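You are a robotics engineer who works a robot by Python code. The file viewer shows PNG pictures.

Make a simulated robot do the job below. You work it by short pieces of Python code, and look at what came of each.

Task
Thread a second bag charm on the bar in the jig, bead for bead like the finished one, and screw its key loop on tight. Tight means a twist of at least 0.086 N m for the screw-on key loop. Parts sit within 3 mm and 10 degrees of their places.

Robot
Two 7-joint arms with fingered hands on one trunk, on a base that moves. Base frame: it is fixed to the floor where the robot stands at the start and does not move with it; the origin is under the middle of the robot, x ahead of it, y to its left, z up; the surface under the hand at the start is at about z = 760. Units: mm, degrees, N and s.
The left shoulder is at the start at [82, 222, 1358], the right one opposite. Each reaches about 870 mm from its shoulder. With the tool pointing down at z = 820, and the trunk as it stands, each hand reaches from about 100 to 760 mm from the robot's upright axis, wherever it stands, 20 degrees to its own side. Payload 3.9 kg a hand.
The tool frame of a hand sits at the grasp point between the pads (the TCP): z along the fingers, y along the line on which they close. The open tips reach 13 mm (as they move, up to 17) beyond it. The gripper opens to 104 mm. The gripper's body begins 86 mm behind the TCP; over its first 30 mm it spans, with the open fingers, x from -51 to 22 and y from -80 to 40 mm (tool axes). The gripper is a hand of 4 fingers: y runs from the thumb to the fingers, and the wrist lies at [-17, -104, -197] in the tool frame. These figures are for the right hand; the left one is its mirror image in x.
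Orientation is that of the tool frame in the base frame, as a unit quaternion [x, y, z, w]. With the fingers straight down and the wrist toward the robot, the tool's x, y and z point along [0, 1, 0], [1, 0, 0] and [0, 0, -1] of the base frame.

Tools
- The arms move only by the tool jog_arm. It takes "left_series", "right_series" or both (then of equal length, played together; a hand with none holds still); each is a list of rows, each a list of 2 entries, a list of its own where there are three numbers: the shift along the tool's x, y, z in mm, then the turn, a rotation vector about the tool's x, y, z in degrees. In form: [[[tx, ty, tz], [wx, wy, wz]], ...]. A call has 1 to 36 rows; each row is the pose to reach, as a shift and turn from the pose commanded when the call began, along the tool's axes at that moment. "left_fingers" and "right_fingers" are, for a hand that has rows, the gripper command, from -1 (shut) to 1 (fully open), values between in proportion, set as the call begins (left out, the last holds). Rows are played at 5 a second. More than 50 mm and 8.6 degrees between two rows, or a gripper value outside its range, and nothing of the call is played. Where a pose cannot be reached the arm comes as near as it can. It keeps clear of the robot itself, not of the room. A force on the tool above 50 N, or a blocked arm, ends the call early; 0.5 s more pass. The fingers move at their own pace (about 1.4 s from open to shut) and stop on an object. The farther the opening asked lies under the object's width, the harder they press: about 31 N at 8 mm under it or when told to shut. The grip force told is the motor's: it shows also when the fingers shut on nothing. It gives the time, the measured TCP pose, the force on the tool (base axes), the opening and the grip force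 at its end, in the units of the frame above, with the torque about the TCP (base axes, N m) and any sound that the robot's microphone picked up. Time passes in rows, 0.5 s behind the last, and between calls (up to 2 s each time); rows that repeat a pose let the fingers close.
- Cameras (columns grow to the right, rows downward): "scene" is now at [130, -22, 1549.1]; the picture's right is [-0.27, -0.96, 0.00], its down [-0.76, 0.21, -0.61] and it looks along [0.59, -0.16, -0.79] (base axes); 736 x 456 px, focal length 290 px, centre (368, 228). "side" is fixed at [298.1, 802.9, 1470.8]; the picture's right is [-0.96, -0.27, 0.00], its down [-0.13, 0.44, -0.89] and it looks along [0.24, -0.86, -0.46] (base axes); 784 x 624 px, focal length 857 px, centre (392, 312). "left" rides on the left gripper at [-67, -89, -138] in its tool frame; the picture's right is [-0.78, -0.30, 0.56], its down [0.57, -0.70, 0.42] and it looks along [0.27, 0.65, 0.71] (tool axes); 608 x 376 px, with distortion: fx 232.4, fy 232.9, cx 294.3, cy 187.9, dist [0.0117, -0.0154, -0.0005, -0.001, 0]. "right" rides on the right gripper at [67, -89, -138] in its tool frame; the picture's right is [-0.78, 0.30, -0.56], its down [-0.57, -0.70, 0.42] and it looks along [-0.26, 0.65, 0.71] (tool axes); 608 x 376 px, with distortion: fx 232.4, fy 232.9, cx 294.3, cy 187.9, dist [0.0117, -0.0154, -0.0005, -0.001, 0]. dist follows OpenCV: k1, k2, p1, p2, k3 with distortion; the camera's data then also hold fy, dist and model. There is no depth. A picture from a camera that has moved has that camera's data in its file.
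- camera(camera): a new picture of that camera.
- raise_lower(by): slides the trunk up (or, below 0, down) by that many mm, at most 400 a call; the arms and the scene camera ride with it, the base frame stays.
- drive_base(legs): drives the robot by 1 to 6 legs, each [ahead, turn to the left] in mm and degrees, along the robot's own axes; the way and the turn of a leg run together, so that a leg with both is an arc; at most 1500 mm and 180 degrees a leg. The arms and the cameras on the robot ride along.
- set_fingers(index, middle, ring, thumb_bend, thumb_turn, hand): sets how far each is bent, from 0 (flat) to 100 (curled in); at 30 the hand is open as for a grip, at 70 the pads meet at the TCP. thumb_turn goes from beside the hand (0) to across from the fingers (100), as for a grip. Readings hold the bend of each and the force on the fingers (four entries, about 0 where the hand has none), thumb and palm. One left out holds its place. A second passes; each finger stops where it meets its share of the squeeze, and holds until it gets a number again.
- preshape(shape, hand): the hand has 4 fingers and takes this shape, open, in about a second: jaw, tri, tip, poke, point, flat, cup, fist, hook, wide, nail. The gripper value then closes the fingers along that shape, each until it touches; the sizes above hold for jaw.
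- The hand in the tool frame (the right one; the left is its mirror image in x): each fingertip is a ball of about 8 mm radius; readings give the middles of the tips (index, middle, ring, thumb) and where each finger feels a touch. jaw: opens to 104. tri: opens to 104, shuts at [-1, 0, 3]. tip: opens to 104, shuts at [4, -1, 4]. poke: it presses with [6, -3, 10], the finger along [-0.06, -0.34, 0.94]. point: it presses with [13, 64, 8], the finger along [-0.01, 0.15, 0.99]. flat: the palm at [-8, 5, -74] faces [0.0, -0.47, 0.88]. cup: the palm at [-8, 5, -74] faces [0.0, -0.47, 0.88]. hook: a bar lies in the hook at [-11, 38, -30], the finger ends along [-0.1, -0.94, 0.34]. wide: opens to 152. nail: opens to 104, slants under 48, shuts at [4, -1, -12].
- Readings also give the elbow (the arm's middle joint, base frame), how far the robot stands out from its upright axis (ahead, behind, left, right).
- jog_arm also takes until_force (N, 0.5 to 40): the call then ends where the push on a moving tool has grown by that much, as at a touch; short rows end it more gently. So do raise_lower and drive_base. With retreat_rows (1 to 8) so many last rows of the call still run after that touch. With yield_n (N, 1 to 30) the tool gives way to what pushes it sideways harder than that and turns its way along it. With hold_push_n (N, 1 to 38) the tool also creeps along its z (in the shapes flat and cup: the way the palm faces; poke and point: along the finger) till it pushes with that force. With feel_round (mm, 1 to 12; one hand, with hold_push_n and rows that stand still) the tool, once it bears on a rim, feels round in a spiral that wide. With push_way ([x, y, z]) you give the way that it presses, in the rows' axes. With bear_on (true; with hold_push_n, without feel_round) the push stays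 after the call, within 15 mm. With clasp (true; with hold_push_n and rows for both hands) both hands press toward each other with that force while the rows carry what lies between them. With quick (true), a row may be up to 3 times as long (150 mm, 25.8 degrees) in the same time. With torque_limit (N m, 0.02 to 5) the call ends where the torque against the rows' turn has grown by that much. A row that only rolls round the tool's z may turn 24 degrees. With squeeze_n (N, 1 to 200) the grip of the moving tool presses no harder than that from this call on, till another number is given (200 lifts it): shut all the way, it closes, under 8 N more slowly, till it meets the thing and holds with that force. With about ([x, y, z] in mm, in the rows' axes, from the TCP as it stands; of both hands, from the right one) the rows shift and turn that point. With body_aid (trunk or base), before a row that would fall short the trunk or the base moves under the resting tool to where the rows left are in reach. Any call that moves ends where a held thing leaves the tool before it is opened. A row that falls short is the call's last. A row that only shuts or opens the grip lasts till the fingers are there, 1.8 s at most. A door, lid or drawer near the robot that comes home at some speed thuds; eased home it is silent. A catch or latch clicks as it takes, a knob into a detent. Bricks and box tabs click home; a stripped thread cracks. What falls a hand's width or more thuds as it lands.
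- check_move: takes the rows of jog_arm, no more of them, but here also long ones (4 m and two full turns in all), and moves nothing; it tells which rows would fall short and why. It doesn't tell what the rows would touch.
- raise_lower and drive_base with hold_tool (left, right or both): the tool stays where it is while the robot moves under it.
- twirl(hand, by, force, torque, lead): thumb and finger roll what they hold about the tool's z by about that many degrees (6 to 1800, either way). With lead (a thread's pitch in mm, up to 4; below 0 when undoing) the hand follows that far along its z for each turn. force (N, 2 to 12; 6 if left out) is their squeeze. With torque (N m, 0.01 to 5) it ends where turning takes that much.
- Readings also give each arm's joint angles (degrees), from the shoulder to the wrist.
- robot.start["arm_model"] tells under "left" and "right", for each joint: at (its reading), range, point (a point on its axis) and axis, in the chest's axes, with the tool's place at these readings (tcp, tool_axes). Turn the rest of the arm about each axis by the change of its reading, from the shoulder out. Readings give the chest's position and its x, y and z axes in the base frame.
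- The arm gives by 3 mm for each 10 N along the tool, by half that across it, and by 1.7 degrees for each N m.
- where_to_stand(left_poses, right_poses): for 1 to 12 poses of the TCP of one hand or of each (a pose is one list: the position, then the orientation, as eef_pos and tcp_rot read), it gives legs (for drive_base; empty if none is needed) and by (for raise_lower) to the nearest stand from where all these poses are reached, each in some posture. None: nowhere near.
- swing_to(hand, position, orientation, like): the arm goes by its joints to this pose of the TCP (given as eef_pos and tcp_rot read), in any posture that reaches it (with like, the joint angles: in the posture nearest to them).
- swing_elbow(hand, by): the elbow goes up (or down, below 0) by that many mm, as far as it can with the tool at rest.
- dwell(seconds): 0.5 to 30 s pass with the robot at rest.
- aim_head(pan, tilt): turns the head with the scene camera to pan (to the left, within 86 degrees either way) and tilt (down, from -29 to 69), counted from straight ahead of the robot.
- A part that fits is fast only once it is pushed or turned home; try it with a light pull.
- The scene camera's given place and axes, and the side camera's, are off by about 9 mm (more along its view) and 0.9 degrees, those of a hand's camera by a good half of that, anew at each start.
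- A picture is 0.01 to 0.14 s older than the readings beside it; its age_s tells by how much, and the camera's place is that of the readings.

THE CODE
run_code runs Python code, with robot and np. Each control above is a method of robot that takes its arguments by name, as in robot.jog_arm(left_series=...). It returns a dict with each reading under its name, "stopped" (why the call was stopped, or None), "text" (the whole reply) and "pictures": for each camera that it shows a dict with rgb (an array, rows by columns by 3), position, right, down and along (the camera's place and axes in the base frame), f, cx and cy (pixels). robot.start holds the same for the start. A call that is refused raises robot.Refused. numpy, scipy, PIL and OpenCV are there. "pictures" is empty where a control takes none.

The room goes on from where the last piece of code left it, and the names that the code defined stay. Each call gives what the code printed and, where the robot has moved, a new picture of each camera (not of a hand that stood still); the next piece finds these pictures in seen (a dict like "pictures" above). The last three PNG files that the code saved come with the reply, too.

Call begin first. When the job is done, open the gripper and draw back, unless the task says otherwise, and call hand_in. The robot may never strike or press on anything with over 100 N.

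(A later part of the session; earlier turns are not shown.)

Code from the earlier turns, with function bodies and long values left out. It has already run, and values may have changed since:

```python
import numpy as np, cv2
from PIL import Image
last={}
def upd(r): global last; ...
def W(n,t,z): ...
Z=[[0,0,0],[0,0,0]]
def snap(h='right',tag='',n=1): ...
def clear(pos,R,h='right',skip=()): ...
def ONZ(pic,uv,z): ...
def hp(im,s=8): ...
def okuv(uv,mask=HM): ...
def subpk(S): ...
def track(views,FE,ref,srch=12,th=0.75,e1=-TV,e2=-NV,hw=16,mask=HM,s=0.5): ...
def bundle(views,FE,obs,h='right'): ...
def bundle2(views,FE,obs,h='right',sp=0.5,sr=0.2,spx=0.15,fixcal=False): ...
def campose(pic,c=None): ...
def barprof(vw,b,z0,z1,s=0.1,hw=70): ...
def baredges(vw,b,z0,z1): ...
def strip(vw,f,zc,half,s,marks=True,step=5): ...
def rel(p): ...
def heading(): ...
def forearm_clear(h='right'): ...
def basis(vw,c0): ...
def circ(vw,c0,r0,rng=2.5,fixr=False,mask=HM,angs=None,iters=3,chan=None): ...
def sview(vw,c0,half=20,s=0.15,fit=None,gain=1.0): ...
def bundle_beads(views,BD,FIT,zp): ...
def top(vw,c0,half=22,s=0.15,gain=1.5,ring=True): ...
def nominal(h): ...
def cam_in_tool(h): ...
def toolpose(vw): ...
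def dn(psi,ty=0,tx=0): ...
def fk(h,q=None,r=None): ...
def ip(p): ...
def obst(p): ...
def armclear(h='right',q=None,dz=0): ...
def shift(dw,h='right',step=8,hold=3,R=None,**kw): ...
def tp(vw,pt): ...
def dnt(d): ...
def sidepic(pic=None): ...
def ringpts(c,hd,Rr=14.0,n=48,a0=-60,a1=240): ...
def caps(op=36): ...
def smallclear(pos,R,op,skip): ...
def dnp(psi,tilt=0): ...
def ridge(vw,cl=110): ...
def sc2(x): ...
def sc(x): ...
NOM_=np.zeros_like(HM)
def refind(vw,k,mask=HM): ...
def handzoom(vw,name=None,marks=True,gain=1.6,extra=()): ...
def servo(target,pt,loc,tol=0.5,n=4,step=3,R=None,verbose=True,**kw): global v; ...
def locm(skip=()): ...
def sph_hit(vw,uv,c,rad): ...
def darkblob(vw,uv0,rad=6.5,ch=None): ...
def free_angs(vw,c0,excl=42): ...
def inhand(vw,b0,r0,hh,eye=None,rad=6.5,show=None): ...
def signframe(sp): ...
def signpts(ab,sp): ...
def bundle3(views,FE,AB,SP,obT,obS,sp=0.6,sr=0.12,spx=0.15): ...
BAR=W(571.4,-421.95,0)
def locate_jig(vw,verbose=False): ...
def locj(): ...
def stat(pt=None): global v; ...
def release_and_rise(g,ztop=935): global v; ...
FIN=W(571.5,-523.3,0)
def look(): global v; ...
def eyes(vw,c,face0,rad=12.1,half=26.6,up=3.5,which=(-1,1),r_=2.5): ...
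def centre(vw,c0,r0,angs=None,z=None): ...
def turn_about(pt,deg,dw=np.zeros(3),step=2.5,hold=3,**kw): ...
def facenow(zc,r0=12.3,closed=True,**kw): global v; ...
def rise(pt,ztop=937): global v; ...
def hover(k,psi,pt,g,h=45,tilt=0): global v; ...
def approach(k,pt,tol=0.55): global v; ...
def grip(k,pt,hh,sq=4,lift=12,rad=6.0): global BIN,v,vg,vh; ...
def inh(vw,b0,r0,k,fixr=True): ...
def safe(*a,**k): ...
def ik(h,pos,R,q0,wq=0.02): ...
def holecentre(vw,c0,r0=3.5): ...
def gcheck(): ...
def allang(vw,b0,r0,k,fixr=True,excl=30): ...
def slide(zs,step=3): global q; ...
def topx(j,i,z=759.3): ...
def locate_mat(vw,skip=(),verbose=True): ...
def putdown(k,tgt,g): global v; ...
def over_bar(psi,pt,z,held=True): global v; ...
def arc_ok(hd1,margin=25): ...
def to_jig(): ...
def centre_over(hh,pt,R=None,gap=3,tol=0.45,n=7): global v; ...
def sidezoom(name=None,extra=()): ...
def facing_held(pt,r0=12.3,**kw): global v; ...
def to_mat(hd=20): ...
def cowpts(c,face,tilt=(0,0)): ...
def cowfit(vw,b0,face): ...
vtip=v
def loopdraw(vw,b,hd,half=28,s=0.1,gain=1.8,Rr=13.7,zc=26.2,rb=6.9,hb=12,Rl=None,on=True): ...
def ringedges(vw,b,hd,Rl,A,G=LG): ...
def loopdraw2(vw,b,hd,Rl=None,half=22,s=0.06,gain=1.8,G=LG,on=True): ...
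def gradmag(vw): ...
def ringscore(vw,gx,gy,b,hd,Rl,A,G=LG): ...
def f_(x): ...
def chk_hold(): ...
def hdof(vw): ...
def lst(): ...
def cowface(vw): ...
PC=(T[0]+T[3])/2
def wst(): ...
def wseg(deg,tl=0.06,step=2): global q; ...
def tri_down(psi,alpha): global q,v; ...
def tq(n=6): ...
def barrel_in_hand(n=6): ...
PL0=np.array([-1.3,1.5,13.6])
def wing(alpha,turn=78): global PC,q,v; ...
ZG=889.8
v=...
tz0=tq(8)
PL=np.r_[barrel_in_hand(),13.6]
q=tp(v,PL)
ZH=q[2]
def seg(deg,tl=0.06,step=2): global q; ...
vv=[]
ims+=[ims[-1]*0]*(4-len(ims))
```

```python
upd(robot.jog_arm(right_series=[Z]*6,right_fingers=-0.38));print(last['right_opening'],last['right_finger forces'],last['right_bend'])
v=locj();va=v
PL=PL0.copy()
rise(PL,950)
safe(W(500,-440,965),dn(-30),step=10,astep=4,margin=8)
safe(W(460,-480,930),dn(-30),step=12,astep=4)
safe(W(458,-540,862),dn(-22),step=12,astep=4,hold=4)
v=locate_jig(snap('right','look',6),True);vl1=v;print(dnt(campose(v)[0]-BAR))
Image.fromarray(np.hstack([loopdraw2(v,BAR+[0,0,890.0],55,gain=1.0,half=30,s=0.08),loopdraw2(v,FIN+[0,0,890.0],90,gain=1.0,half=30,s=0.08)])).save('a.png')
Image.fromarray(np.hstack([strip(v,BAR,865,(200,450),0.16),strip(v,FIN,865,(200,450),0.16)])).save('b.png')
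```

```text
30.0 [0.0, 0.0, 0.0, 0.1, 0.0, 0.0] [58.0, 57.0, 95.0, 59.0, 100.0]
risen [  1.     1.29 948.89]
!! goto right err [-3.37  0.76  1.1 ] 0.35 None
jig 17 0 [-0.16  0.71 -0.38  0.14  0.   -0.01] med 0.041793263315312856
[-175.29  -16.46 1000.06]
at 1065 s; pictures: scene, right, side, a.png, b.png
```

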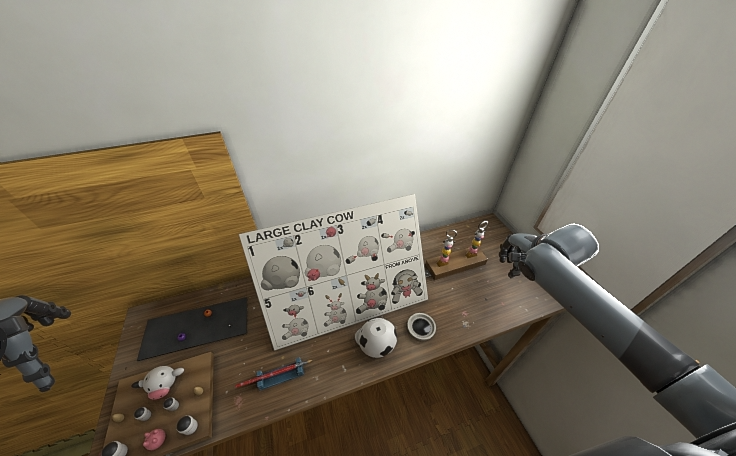

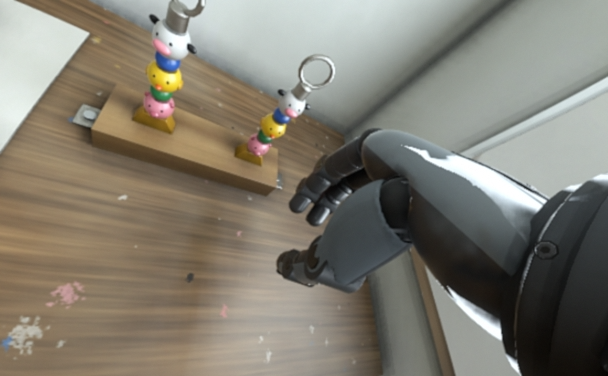

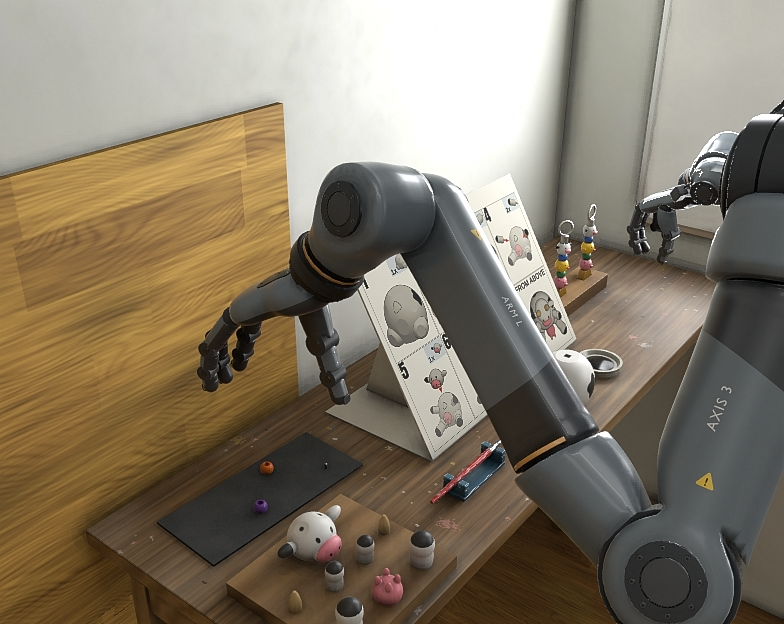

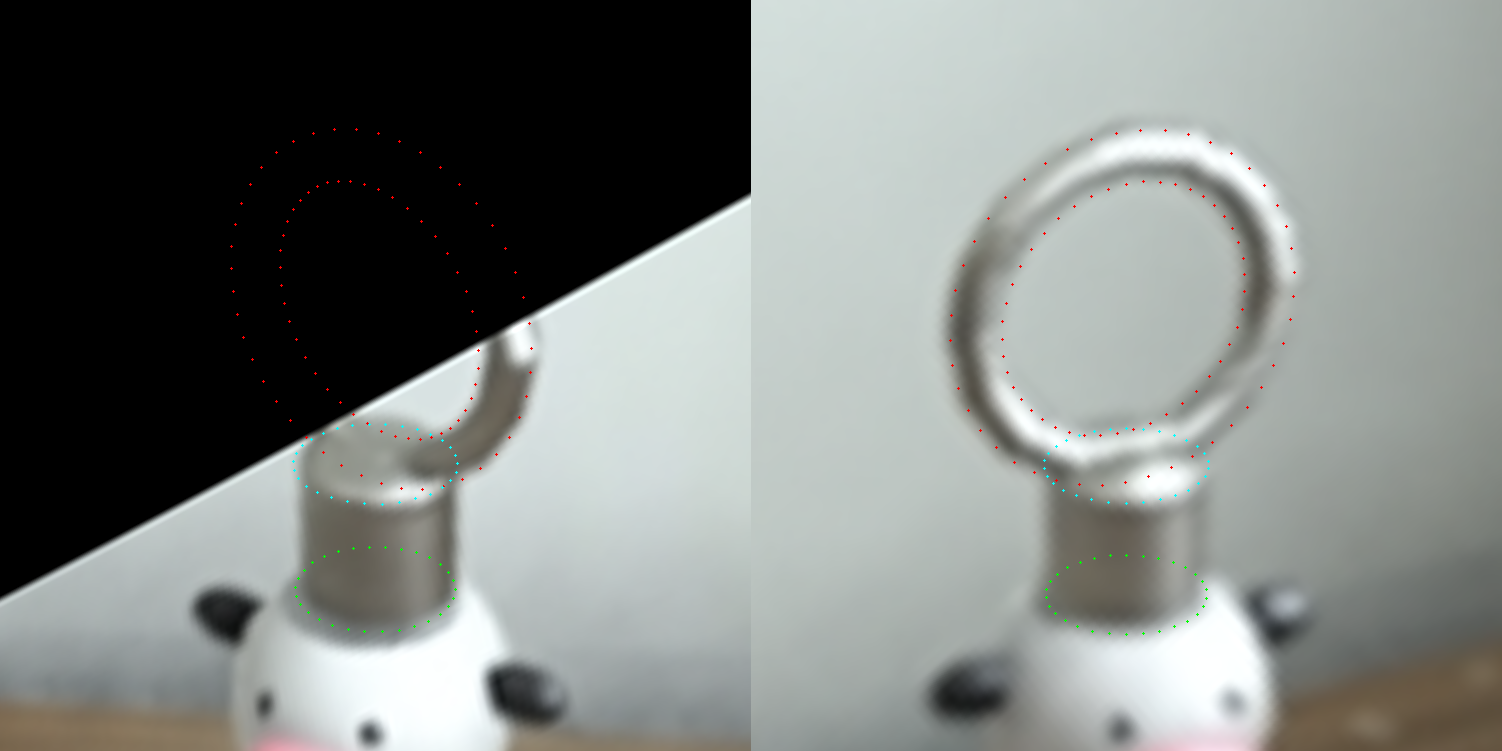

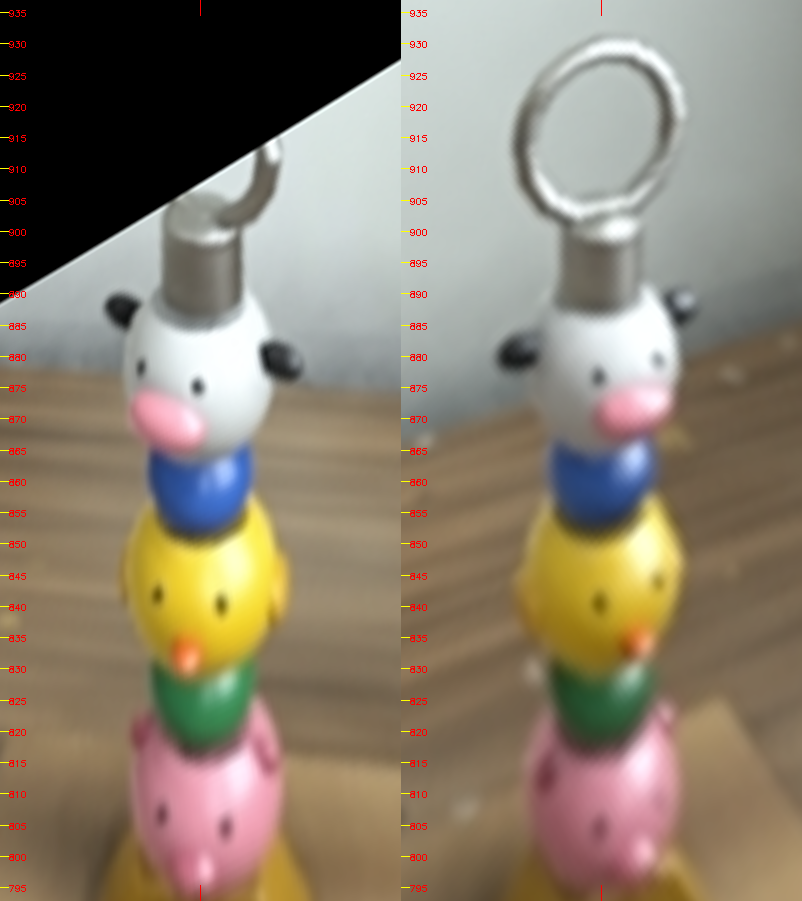

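```python
Image.fromarray(np.hstack([sview(x,BAR+[0,0,870],40,0.11,None,1.3) for x in (vv[-1],va)])).save('a.png')
def faces(vw,base=BAR,f0=(180,180,180),verbose=True):
    out=[]
    for (nm,zc,half,up),f_0 in zip((('pig',812.2,26.6,3.5),('chick',846.0,26.6,3.5),('cow',879.8,25.1,4.1)),f0):
        c0=base+[0,0,zc];o,_=campose(vw);dd=dnt(o-c0);az=np.degrees(np.arctan2(dd[1],dd[0]))%360
        f=circ(vw,c0,12.2,1.8,mask=NOM_,angs=np.r_[np.arange(-40,30,2.),np.arange(150,221,2.)],fixr=True)
        o,d,D,e1,e2=basis(vw,c0);c=c0+e1*((f['c']-c0)@e1) if f else c0
        e=eyes(vw,c,f_0,half=half,up=up,r_=2.3);out.append((e[0][0]+e[1][0])/2)
        if verbose: print(nm,'az',round(az),'side off',round((c-c0)@e1,2),e)
    return out
print(faces(vl1,f0=(178,175,160)));print(faces(vl1,FIN));print(faces(vtip))
```

```text
pig az 185 side off 0.9 [(174.5, 4.2), (173.6, 4.4)]
chick az 185 side off 0.16 [(175.8, 4.0), (174.0, 4.2)]
cow az 185 side off -0.23 [(160.2, 3.5), (159.2, 3.5)]
[174.05, 174.9, 159.7]
pig az 154 side off 0.1 [(174.4, 1.1), (200.7, -3.2)]
chick az 154 side off -0.2 [(180.1, 3.7), (182.1, 2.9)]
cow az 154 side off 0.12 [(176.1, 3.9), (179.0, 4.0)]
[187.55, 181.1, 177.55]
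pig az 166 side off 0.43 [(178.2, 4.7), (177.1, 4.6)]
chick az 166 side off 0.53 [(179.0, 4.2), (177.1, 4.7)]
cow az 166 side off -0.36 [(175.9, 3.7), (175.9, 3.8)]
[177.64999999999998, 178.05, 175.9]
at 1065 s; pictures: a.png
```

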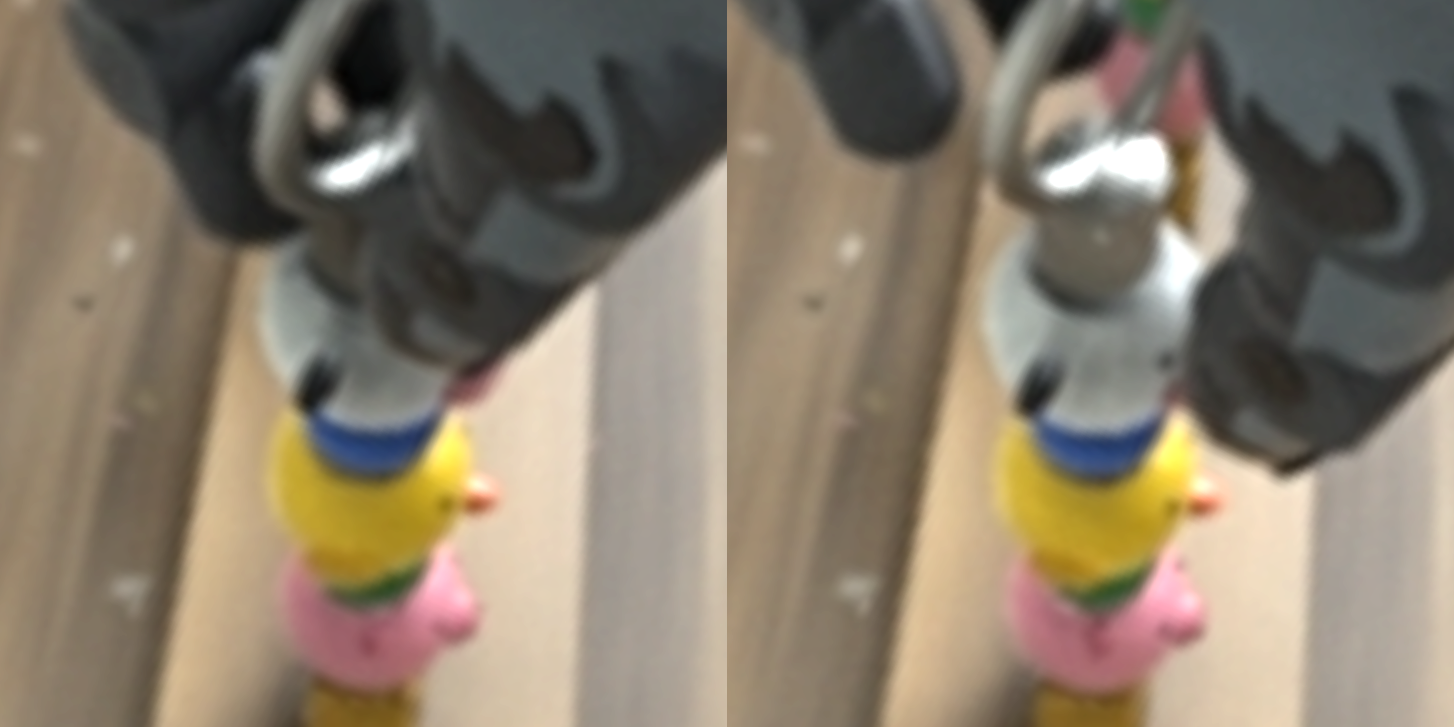

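```python
safe(W(460,-490,930),dn(-15),step=12,astep=4)
upd(robot.preshape(shape='tip',hand='right'))
upd(robot.jog_arm(right_series=[Z]*7,right_fingers=-0.38));print(last['right_opening'],last['right_bend'],last['right_fingertips'])
for kw in (dict(middle=45),dict(middle=45),dict(index=65,thumb_bend=65),dict(index=58,thumb_bend=58)):
    r=upd(robot.set_fingers(hand='right',**kw));print(kw,last['right_opening'],last['right_bend'],last['right_fingertips'],last['right_finger forces'],last['right_shape'])
s=snap('right','x',2);handzoom(s,'a.png',gain=1.2)
```

```text
31.9 [59.0, 93.0, 95.0, 58.0, 100.0] [[8.6, 22.5, 4.1], [-10.9, -3.2, -46.0], [-29.3, -6.8, -53.0], [0.0, -25.1, 3.3]]
{'middle': 45} 33.1 [59.0, 87.0, 95.0, 58.0, 100.0] [[8.6, 22.5, 4.1], [-10.8, -1.2, -36.7], [-29.3, -6.8, -53.0], [0.0, -25.1, 3.3]] [0.0, 0.0, 0.0, 0.0, 0.0, 0.0] fingers
{'middle': 45} 33.1 [59.0, 82.0, 95.0, 58.0, 100.0] [[8.6, 22.5, 4.1], [-10.7, 3.5, -27.2], [-29.3, -6.8, -53.0], [0.0, -25.1, 3.3]] [0.1, 0.0, 0.0, 0.0, 0.0, 0.1] fingers
{'index': 65, 'thumb_bend': 65} 16.4 [64.0, 75.0, 95.0, 65.0, 100.0] [[8.7, 15.3, 3.6], [-10.5, 12.6, -18.1], [-29.3, -6.8, -53.0], [2.1, -14.7, 2.2]] [0.1, 0.0, 0.0, 0.1, 0.0, 0.0] fingers
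{'index': 58, 'thumb_bend': 58} 33.2 [59.0, 65.0, 95.0, 58.0, 100.0] [[8.4, 22.4, 4.1], [-10.9, 24.9, -10.0], [-29.3, -6.8, -53.0], [0.1, -25.7, 2.9]] [0.0, 0.0, 0.0, 0.0, 0.0, 0.1] fingers
at 1076 s; pictures: scene, right, side, a.png
```

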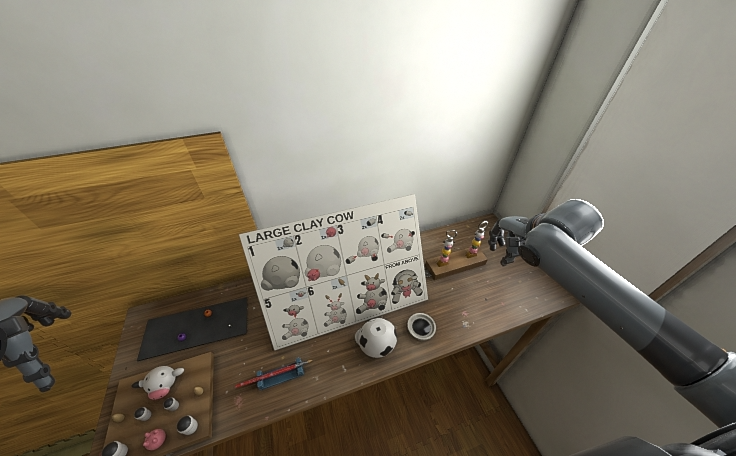

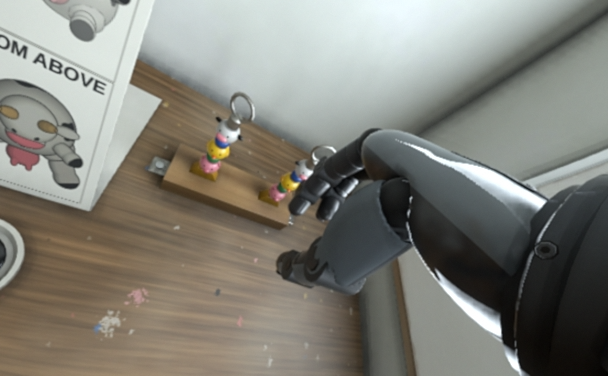

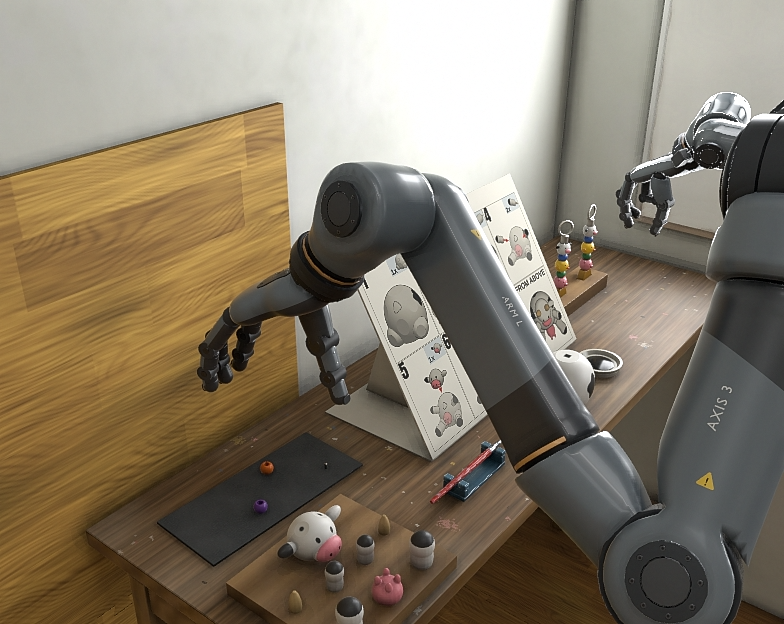

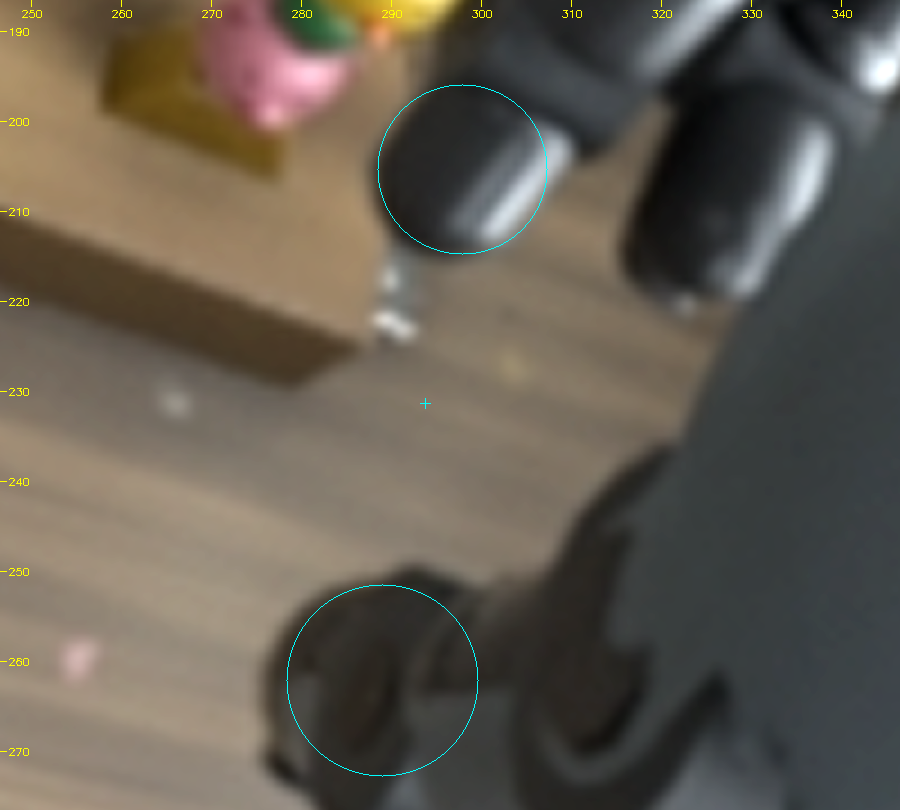

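```python
upd(robot.dwell(seconds=4));print(last['right_bend'],last['right_fingertips'])
PL=np.array([4.4,-0.6,13.6])
safe(W(495,-425,965),dn(0),step=12,astep=4,margin=8)
R=dn(45);safe(BAR+[0,0,948]-R.apply(PL),R,step=8,astep=4,hold=0,margin=8)
def down_to(psi,alpha,zg=889.9):
    global v,q
    R=dn(psi);print({a:round(x) for a,x in clear(BAR+[0,0,zg]-R.apply(PL),R).items() if x<60})
    safe(BAR+[0,0,945]-R.apply(PL),R,step=8,astep=4,hold=3,margin=8)
    v=locj();servo(BAR+[0,0,938],PL,locj,tol=0.6,n=1,step=3);va=v;print(armclear(dz=-48),last['right_joint angles'])
    r=shift(BAR+[0,0,897]-tp(v,PL),step=3,until_force=1.5);v=locj();assert not r['stopped']
    tgt=BAR+[0,0,zg]
    for i in range(8):
        e=tgt-tp(v,PL)
        if np.linalg.norm(e[:2])<0.6 and abs(e[2])<0.45: break
        r=shift(e*(0.9 if i==0 else 0.7),step=2,until_force=1.5);v=locj();print('  err',dnt(tp(v,PL)-tgt),last['right_finger forces']);assert not r['stopped']
    q=tp(v,PL)
    Image.fromarray(np.hstack([loopdraw2(x,BAR+[0,0,890.0],alpha,gain=1.2,half=26,s=0.08) for x in (va,v)])).save('a.png')
down_to(86,55)
print(last['right_bend'],last['right_fingertips'])
```

```text
[57.0, 48.0, 95.0, 56.0, 100.0] [[8.7, 25.7, 3.7], [-10.4, 37.2, 1.8], [-29.3, -6.8, -53.0], [0.1, -25.7, 2.9]]
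{'sign': 18, 'fin': 28, 'bar': -13}
  servo err [ 0.11 -0.47 -0.84]
{'rwall': 99, 'fin': 102, 'back': 117, 'sign': 150} [45.1, 48.4, -21.4, 56.4, 91.6, -95.1, -87.0]
  err [-0.35 -0.1   0.45] [0.0, 0.0, 0.1, 0.0, 0.0, 0.0]
[57.0, 45.0, 95.0, 55.0, 100.0] [[8.7, 25.7, 3.7], [-11.2, 39.3, 5.4], [-29.3, -6.8, -53.0], [0.1, -25.7, 2.9]]
at 1094 s; pictures: scene, right, side, a.png
```

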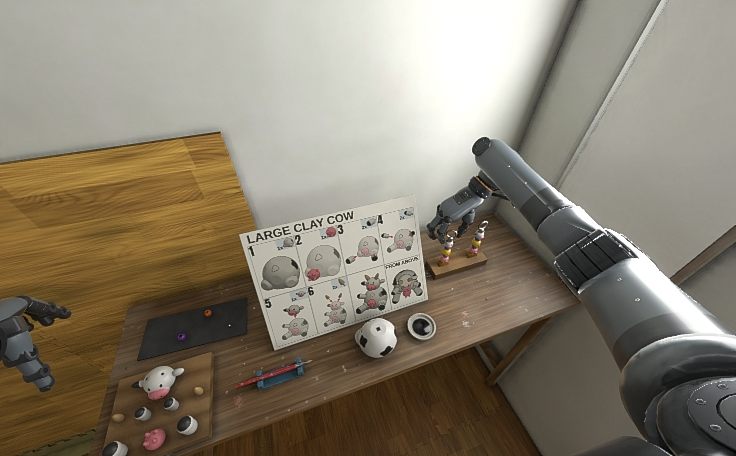

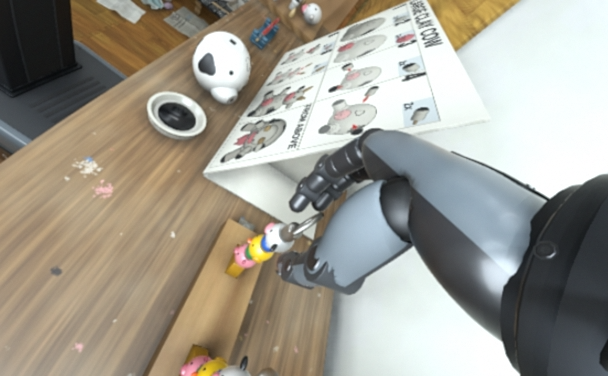

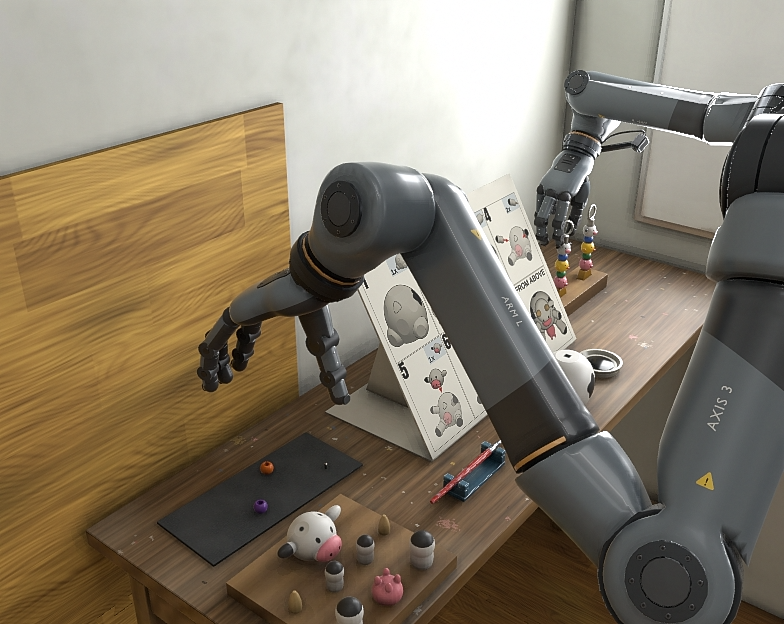

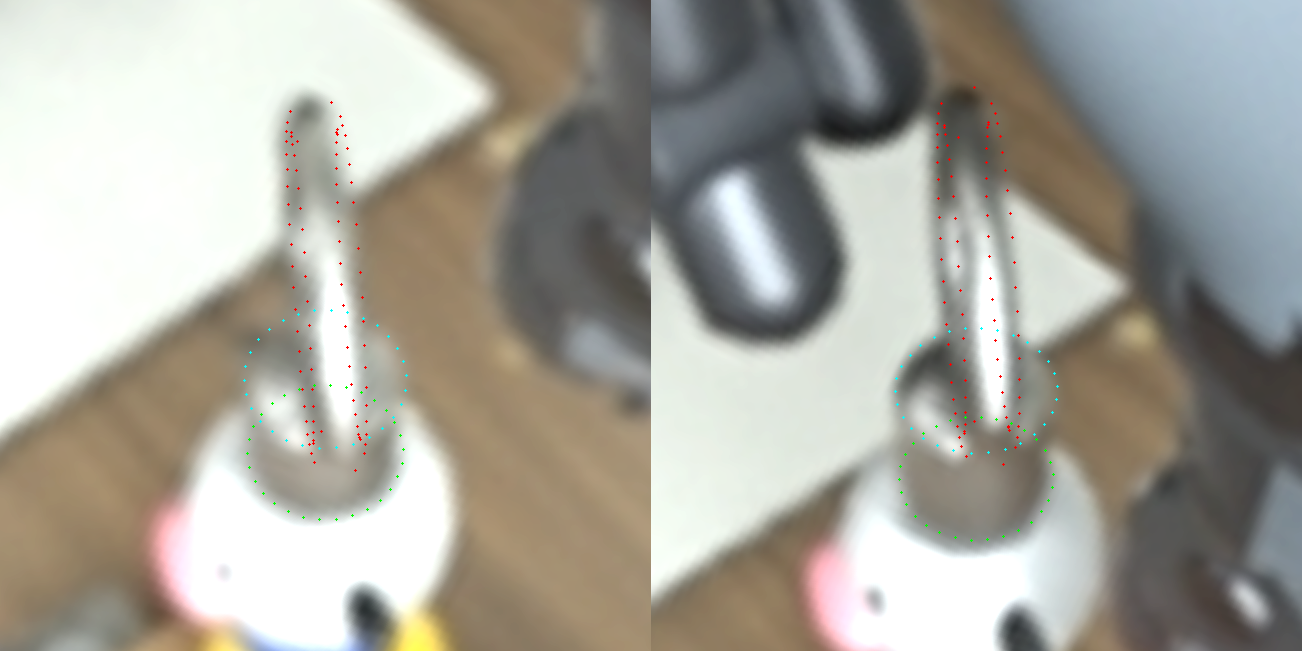

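```python
tz0=tq(8)
r=upd(robot.set_fingers(hand='right',index=76,thumb_bend=76));upd(robot.dwell(seconds=3));q=lst();print(last['right_fingertips'],last['right_bend'])
t=last['right_touch'];c=(np.array(t[0])+np.array(t[3]))/2;print(c)
vv=[v]
Image.fromarray(loopdraw2(v,BAR+[0,0,890.0],55,gain=1.2,half=32,s=0.08)).save('a.png')
```

```text
Tz -0.0085 +- 0.0064 Txy [-0.01  0.01] F [0.11 0.04 0.18]
off [-0.49 -0.21] z 890.62 F [-0.1, -0.09, 0.63] fingers [5.0, 0.0, 0.0, 0.0, 5.2, 0.0] None
   T [-0.01, -0.01, 0.01] touch [[5.6, 10.5, 2.8], None, None, [3.9, -2.7, 1.2]] []
[[7.9, 15.6, 3.1], [-11.2, 39.3, 5.4], [-29.3, -6.8, -53.0], [2.8, -8.9, 2.3]] [66.0, 45.0, 95.0, 68.0, 100.0]
[4.75 3.9  2.  ]
at 1102 s; pictures: scene, right, side, a.png
```

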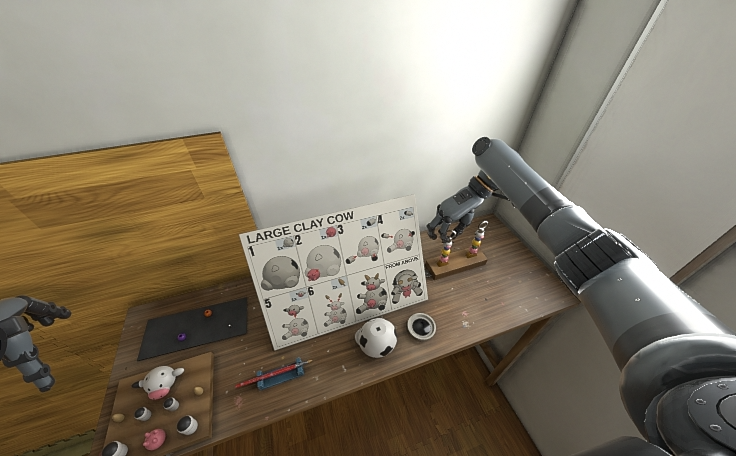

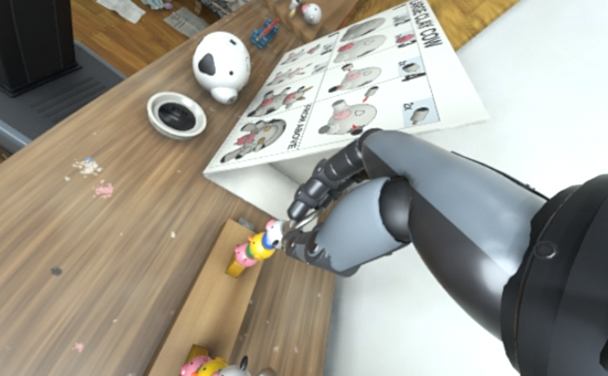

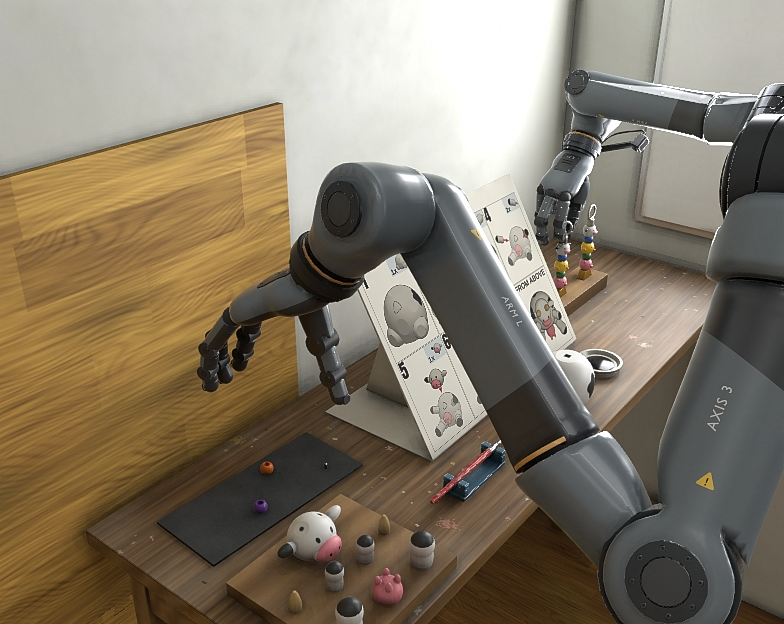

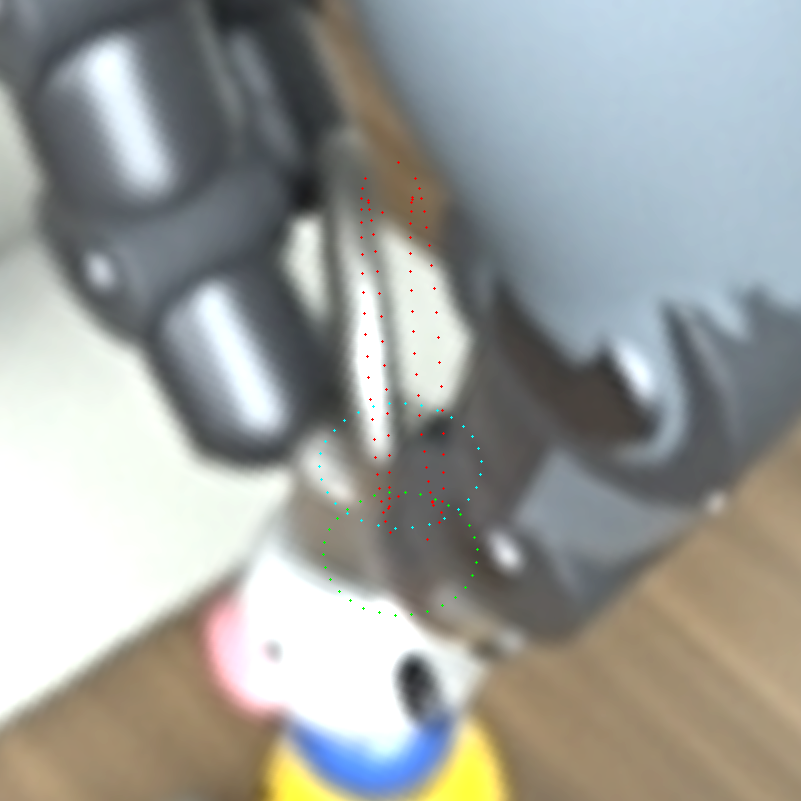

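```python
def pinch_centre(n=5):
    T=[]
    for i in range(n):
        t=upd(robot.dwell(seconds=0.5)).get('right_touch')
        if t and t[0] is not None and t[3] is not None: T.append((np.array(t[0])+np.array(t[3]))/2)
    return np.mean(T,0)
c=pinch_centre();print(c)
PL=np.array([c[0],c[1],13.6]);q=tp(v,PL);ZH=890.3
for i in range(3):
    e=BAR+[0,0,ZH]-q
    if np.linalg.norm(e[:2])<0.7: break
    shift(e*0.85,step=1);q=lst()
vv=[v]
for i in range(3):
    r=seg(-15,tl=0.05);vv.append(v);tz=tq(4)
    if r['stopped'] or tz-tz0>0.055: break
ims=[loopdraw2(x,BAR+[0,0,890.0],hdof(x)+150,gain=1.2,half=32,s=0.1) for x in vv];ims+=[ims[-1]*0]*(4-len(ims))
Image.fromarray(np.vstack([np.hstack(ims[:2]),np.hstack(ims[2:])])).save('a.png')
```

```text
[5.19 3.66 2.89]
off [-0.23  0.62] z 890.1 F [-0.29, 0.09, 0.57] fingers [5.0, 0.0, 0.0, 0.0, 5.1, 0.1] None
   T [0.02, -0.01, 0.0] touch [[6.3, 9.4, 2.9], None, None, [3.6, -2.7, 0.7]] []
off [-0.07  0.38] z 889.8 F [-0.07, -0.24, 0.23] fingers [5.0, 0.0, 0.1, 0.0, 5.2, 0.0] None
   T [0.06, 0.06, 0.02] touch [[5.3, 10.3, 2.8], None, None, [4.3, -3.0, 0.4]] []
   psi 71.1 cow ([(149.2, 1.4), (166.2, -3.7)], 217) 
   Tz 0.0126 +- 0.0065 Txy [0.03 0.01] F [-0.35 -0.18  0.34]
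off [ 0.57 -0.96] z 889.96 F [0.2, -0.16, -0.19] fingers [5.1, 0.0, 0.2, 0.0, 5.2, 0.0] None
   T [0.02, 0.0, -0.01] touch [[6.4, 9.8, 2.6], None, None, [4.6, -3.8, 0.7]] []
   psi 56.1 cow ([(155.4, 3.4), (164.2, 4.4)], 202) 
   Tz 0.0052 +- 0.0119 Txy [0.01 0.  ] F [0.03 0.22 0.19]
off [ 0.63 -0.21] z 890.07 F [-0.44, -0.01, 0.01] fingers [4.8, 0.0, 0.0, 0.0, 5.1, 0.0] None
   T [0.0, -0.03, 0.04] touch [[6.0, 9.8, 2.9], None, None, [4.1, -3.1, 1.4]] []
   psi 41.1 cow ([(160.3, 4.6), (160.9, 4.5)], 187) 
   Tz 0.0137 +- 0.0085 Txy [0.01 0.01] F [ 0.17 -0.13 -0.02]
at 1119 s; pictures: scene, right, side, a.png
```

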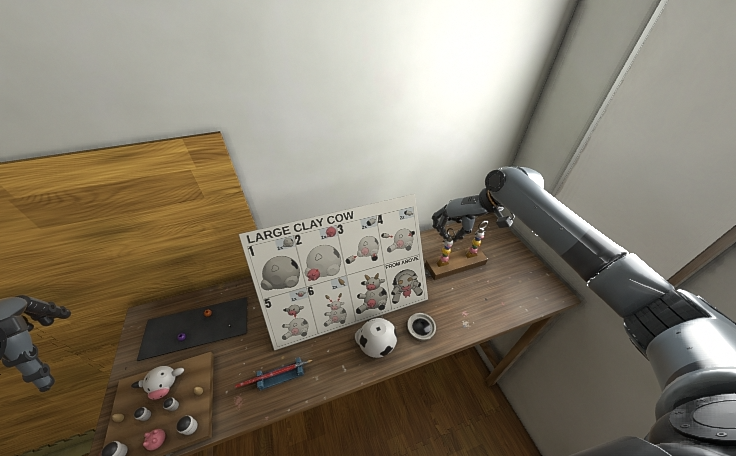

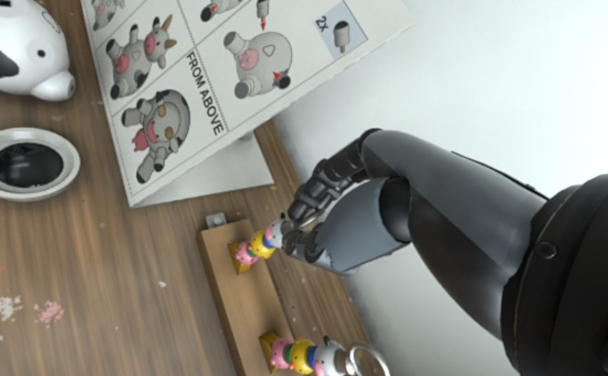

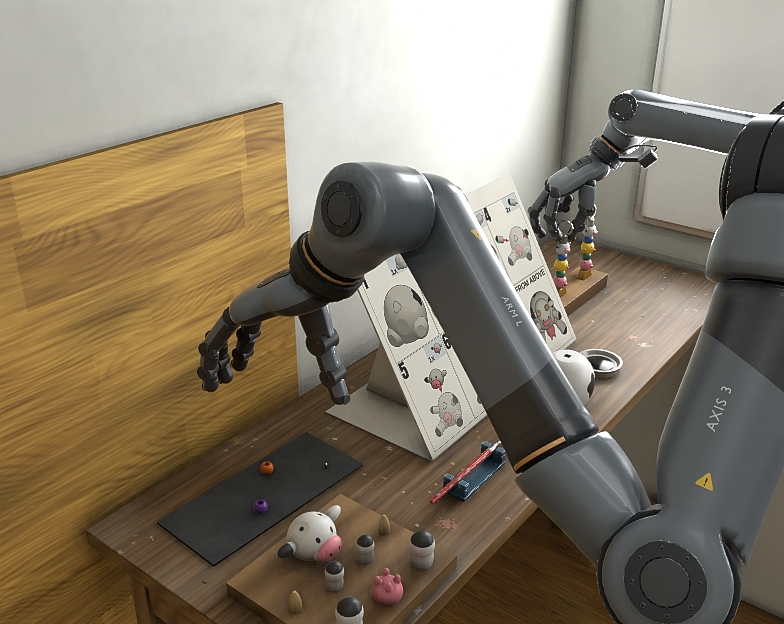

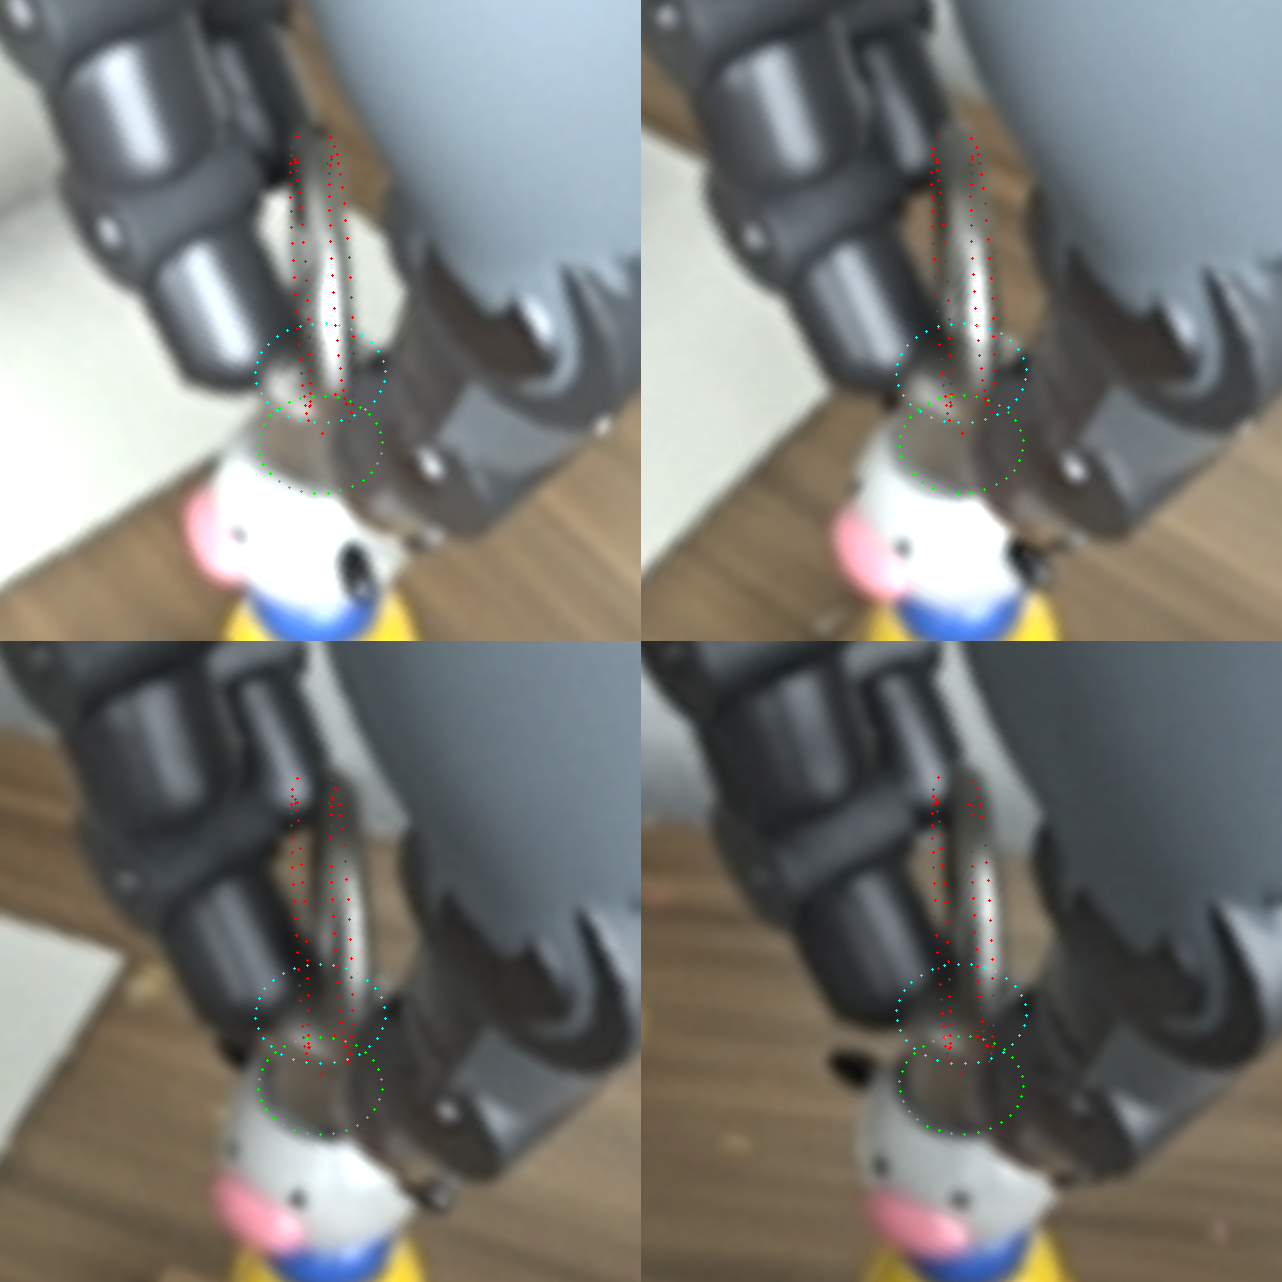

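```python
vv=[]
for i in range(5):
    r=seg(-17.5,tl=0.05);vv.append(v);tz=tq(4)
    if r['stopped'] or tz-tz0>0.055: break
vv=vv[-4:]
ims=[loopdraw2(x,BAR+[0,0,890.0],hdof(x)+150,gain=1.2,half=32,s=0.1) for x in vv];ims+=[ims[-1]*0]*(4-len(ims))
Image.fromarray(np.vstack([np.hstack(ims[:2]),np.hstack(ims[2:])])).save('a.png')
```

```text
off [-0.1 -0.6] z 889.59 F [0.25, 0.26, 0.09] fingers [4.9, 0.1, 0.1, 0.0, 5.1, 0.1] None
   T [0.02, -0.02, 0.0] touch [[5.7, 9.5, 3.1], None, None, [3.9, -3.1, 1.5]] []
   psi 23.6 cow ([(162.4, 4.0), (185.9, 6.9)], 170) 
   Tz 0.0053 +- 0.0065 Txy [-0.   -0.03] F [0.11 0.09 0.11]
off [ 0.15 -0.15] z 889.62 F [-0.22, 0.13, -0.39] fingers [4.8, 0.0, 0.1, 0.0, 4.9, 0.2] None
   T [-0.02, 0.0, -0.01] touch [[6.2, 10.2, 3.5], None, None, [3.7, -2.2, 0.7]] []
   psi 6.2 cow ([(161.1, 3.9), (188.8, 6.3)], 152) 
   Tz -0.0116 +- 0.0147 Txy [-0.02 -0.01] F [-0.11  0.24  0.11]
off [-0.57 -0.66] z 889.83 F [-0.06, 0.08, -0.07] fingers [4.8, 0.1, 0.0, 0.1, 4.9, 0.0] None
   T [0.01, -0.04, 0.01] touch [[6.2, 9.9, 2.6], None, None, [4.5, -3.0, 0.2]] []
   psi -11.5 cow ([(164.3, 3.8), (206.1, 2.0)], 135) 
   Tz 0.0131 +- 0.0125 Txy [ 0.01 -0.01] F [ 0.14 -0.04 -0.18]
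off [-0.44 -0.54] z 890.32 F [-0.29, 0.13, -0.65] fingers [4.7, 0.0, 0.0, 0.0, 4.9, 0.0] None
   T [0.0, 0.0, 0.02] touch [[5.8, 10.2, 2.2], None, None, [3.8, -2.9, 1.0]] []
   psi -28.9 cow ([(164.0, 3.9), (192.8, 2.9)], 117) 
   Tz -0.015 +- 0.0065 Txy [-0.04  0.01] F [ 0.31  0.02 -1.06]
off [-1.11  0.27] z 889.67 F [0.01, 0.06, -0.03] fingers [4.8, 0.1, 0.0, 0.0, 4.9, 0.1] None
   T [0.01, 0.02, 0.02] touch [[6.5, 10.0, 3.0], None, None, [4.6, -3.0, 1.3]] []
   psi -46.7 cow ([(164.8, 6.5), (159.9, 5.8)], 100) 
   Tz 0.0123 +- 0.0025 Txy [-0.01 -0.  ] F [-0.01  0.03  0.04]
at 1141 s; pictures: scene, right, side, a.png
```

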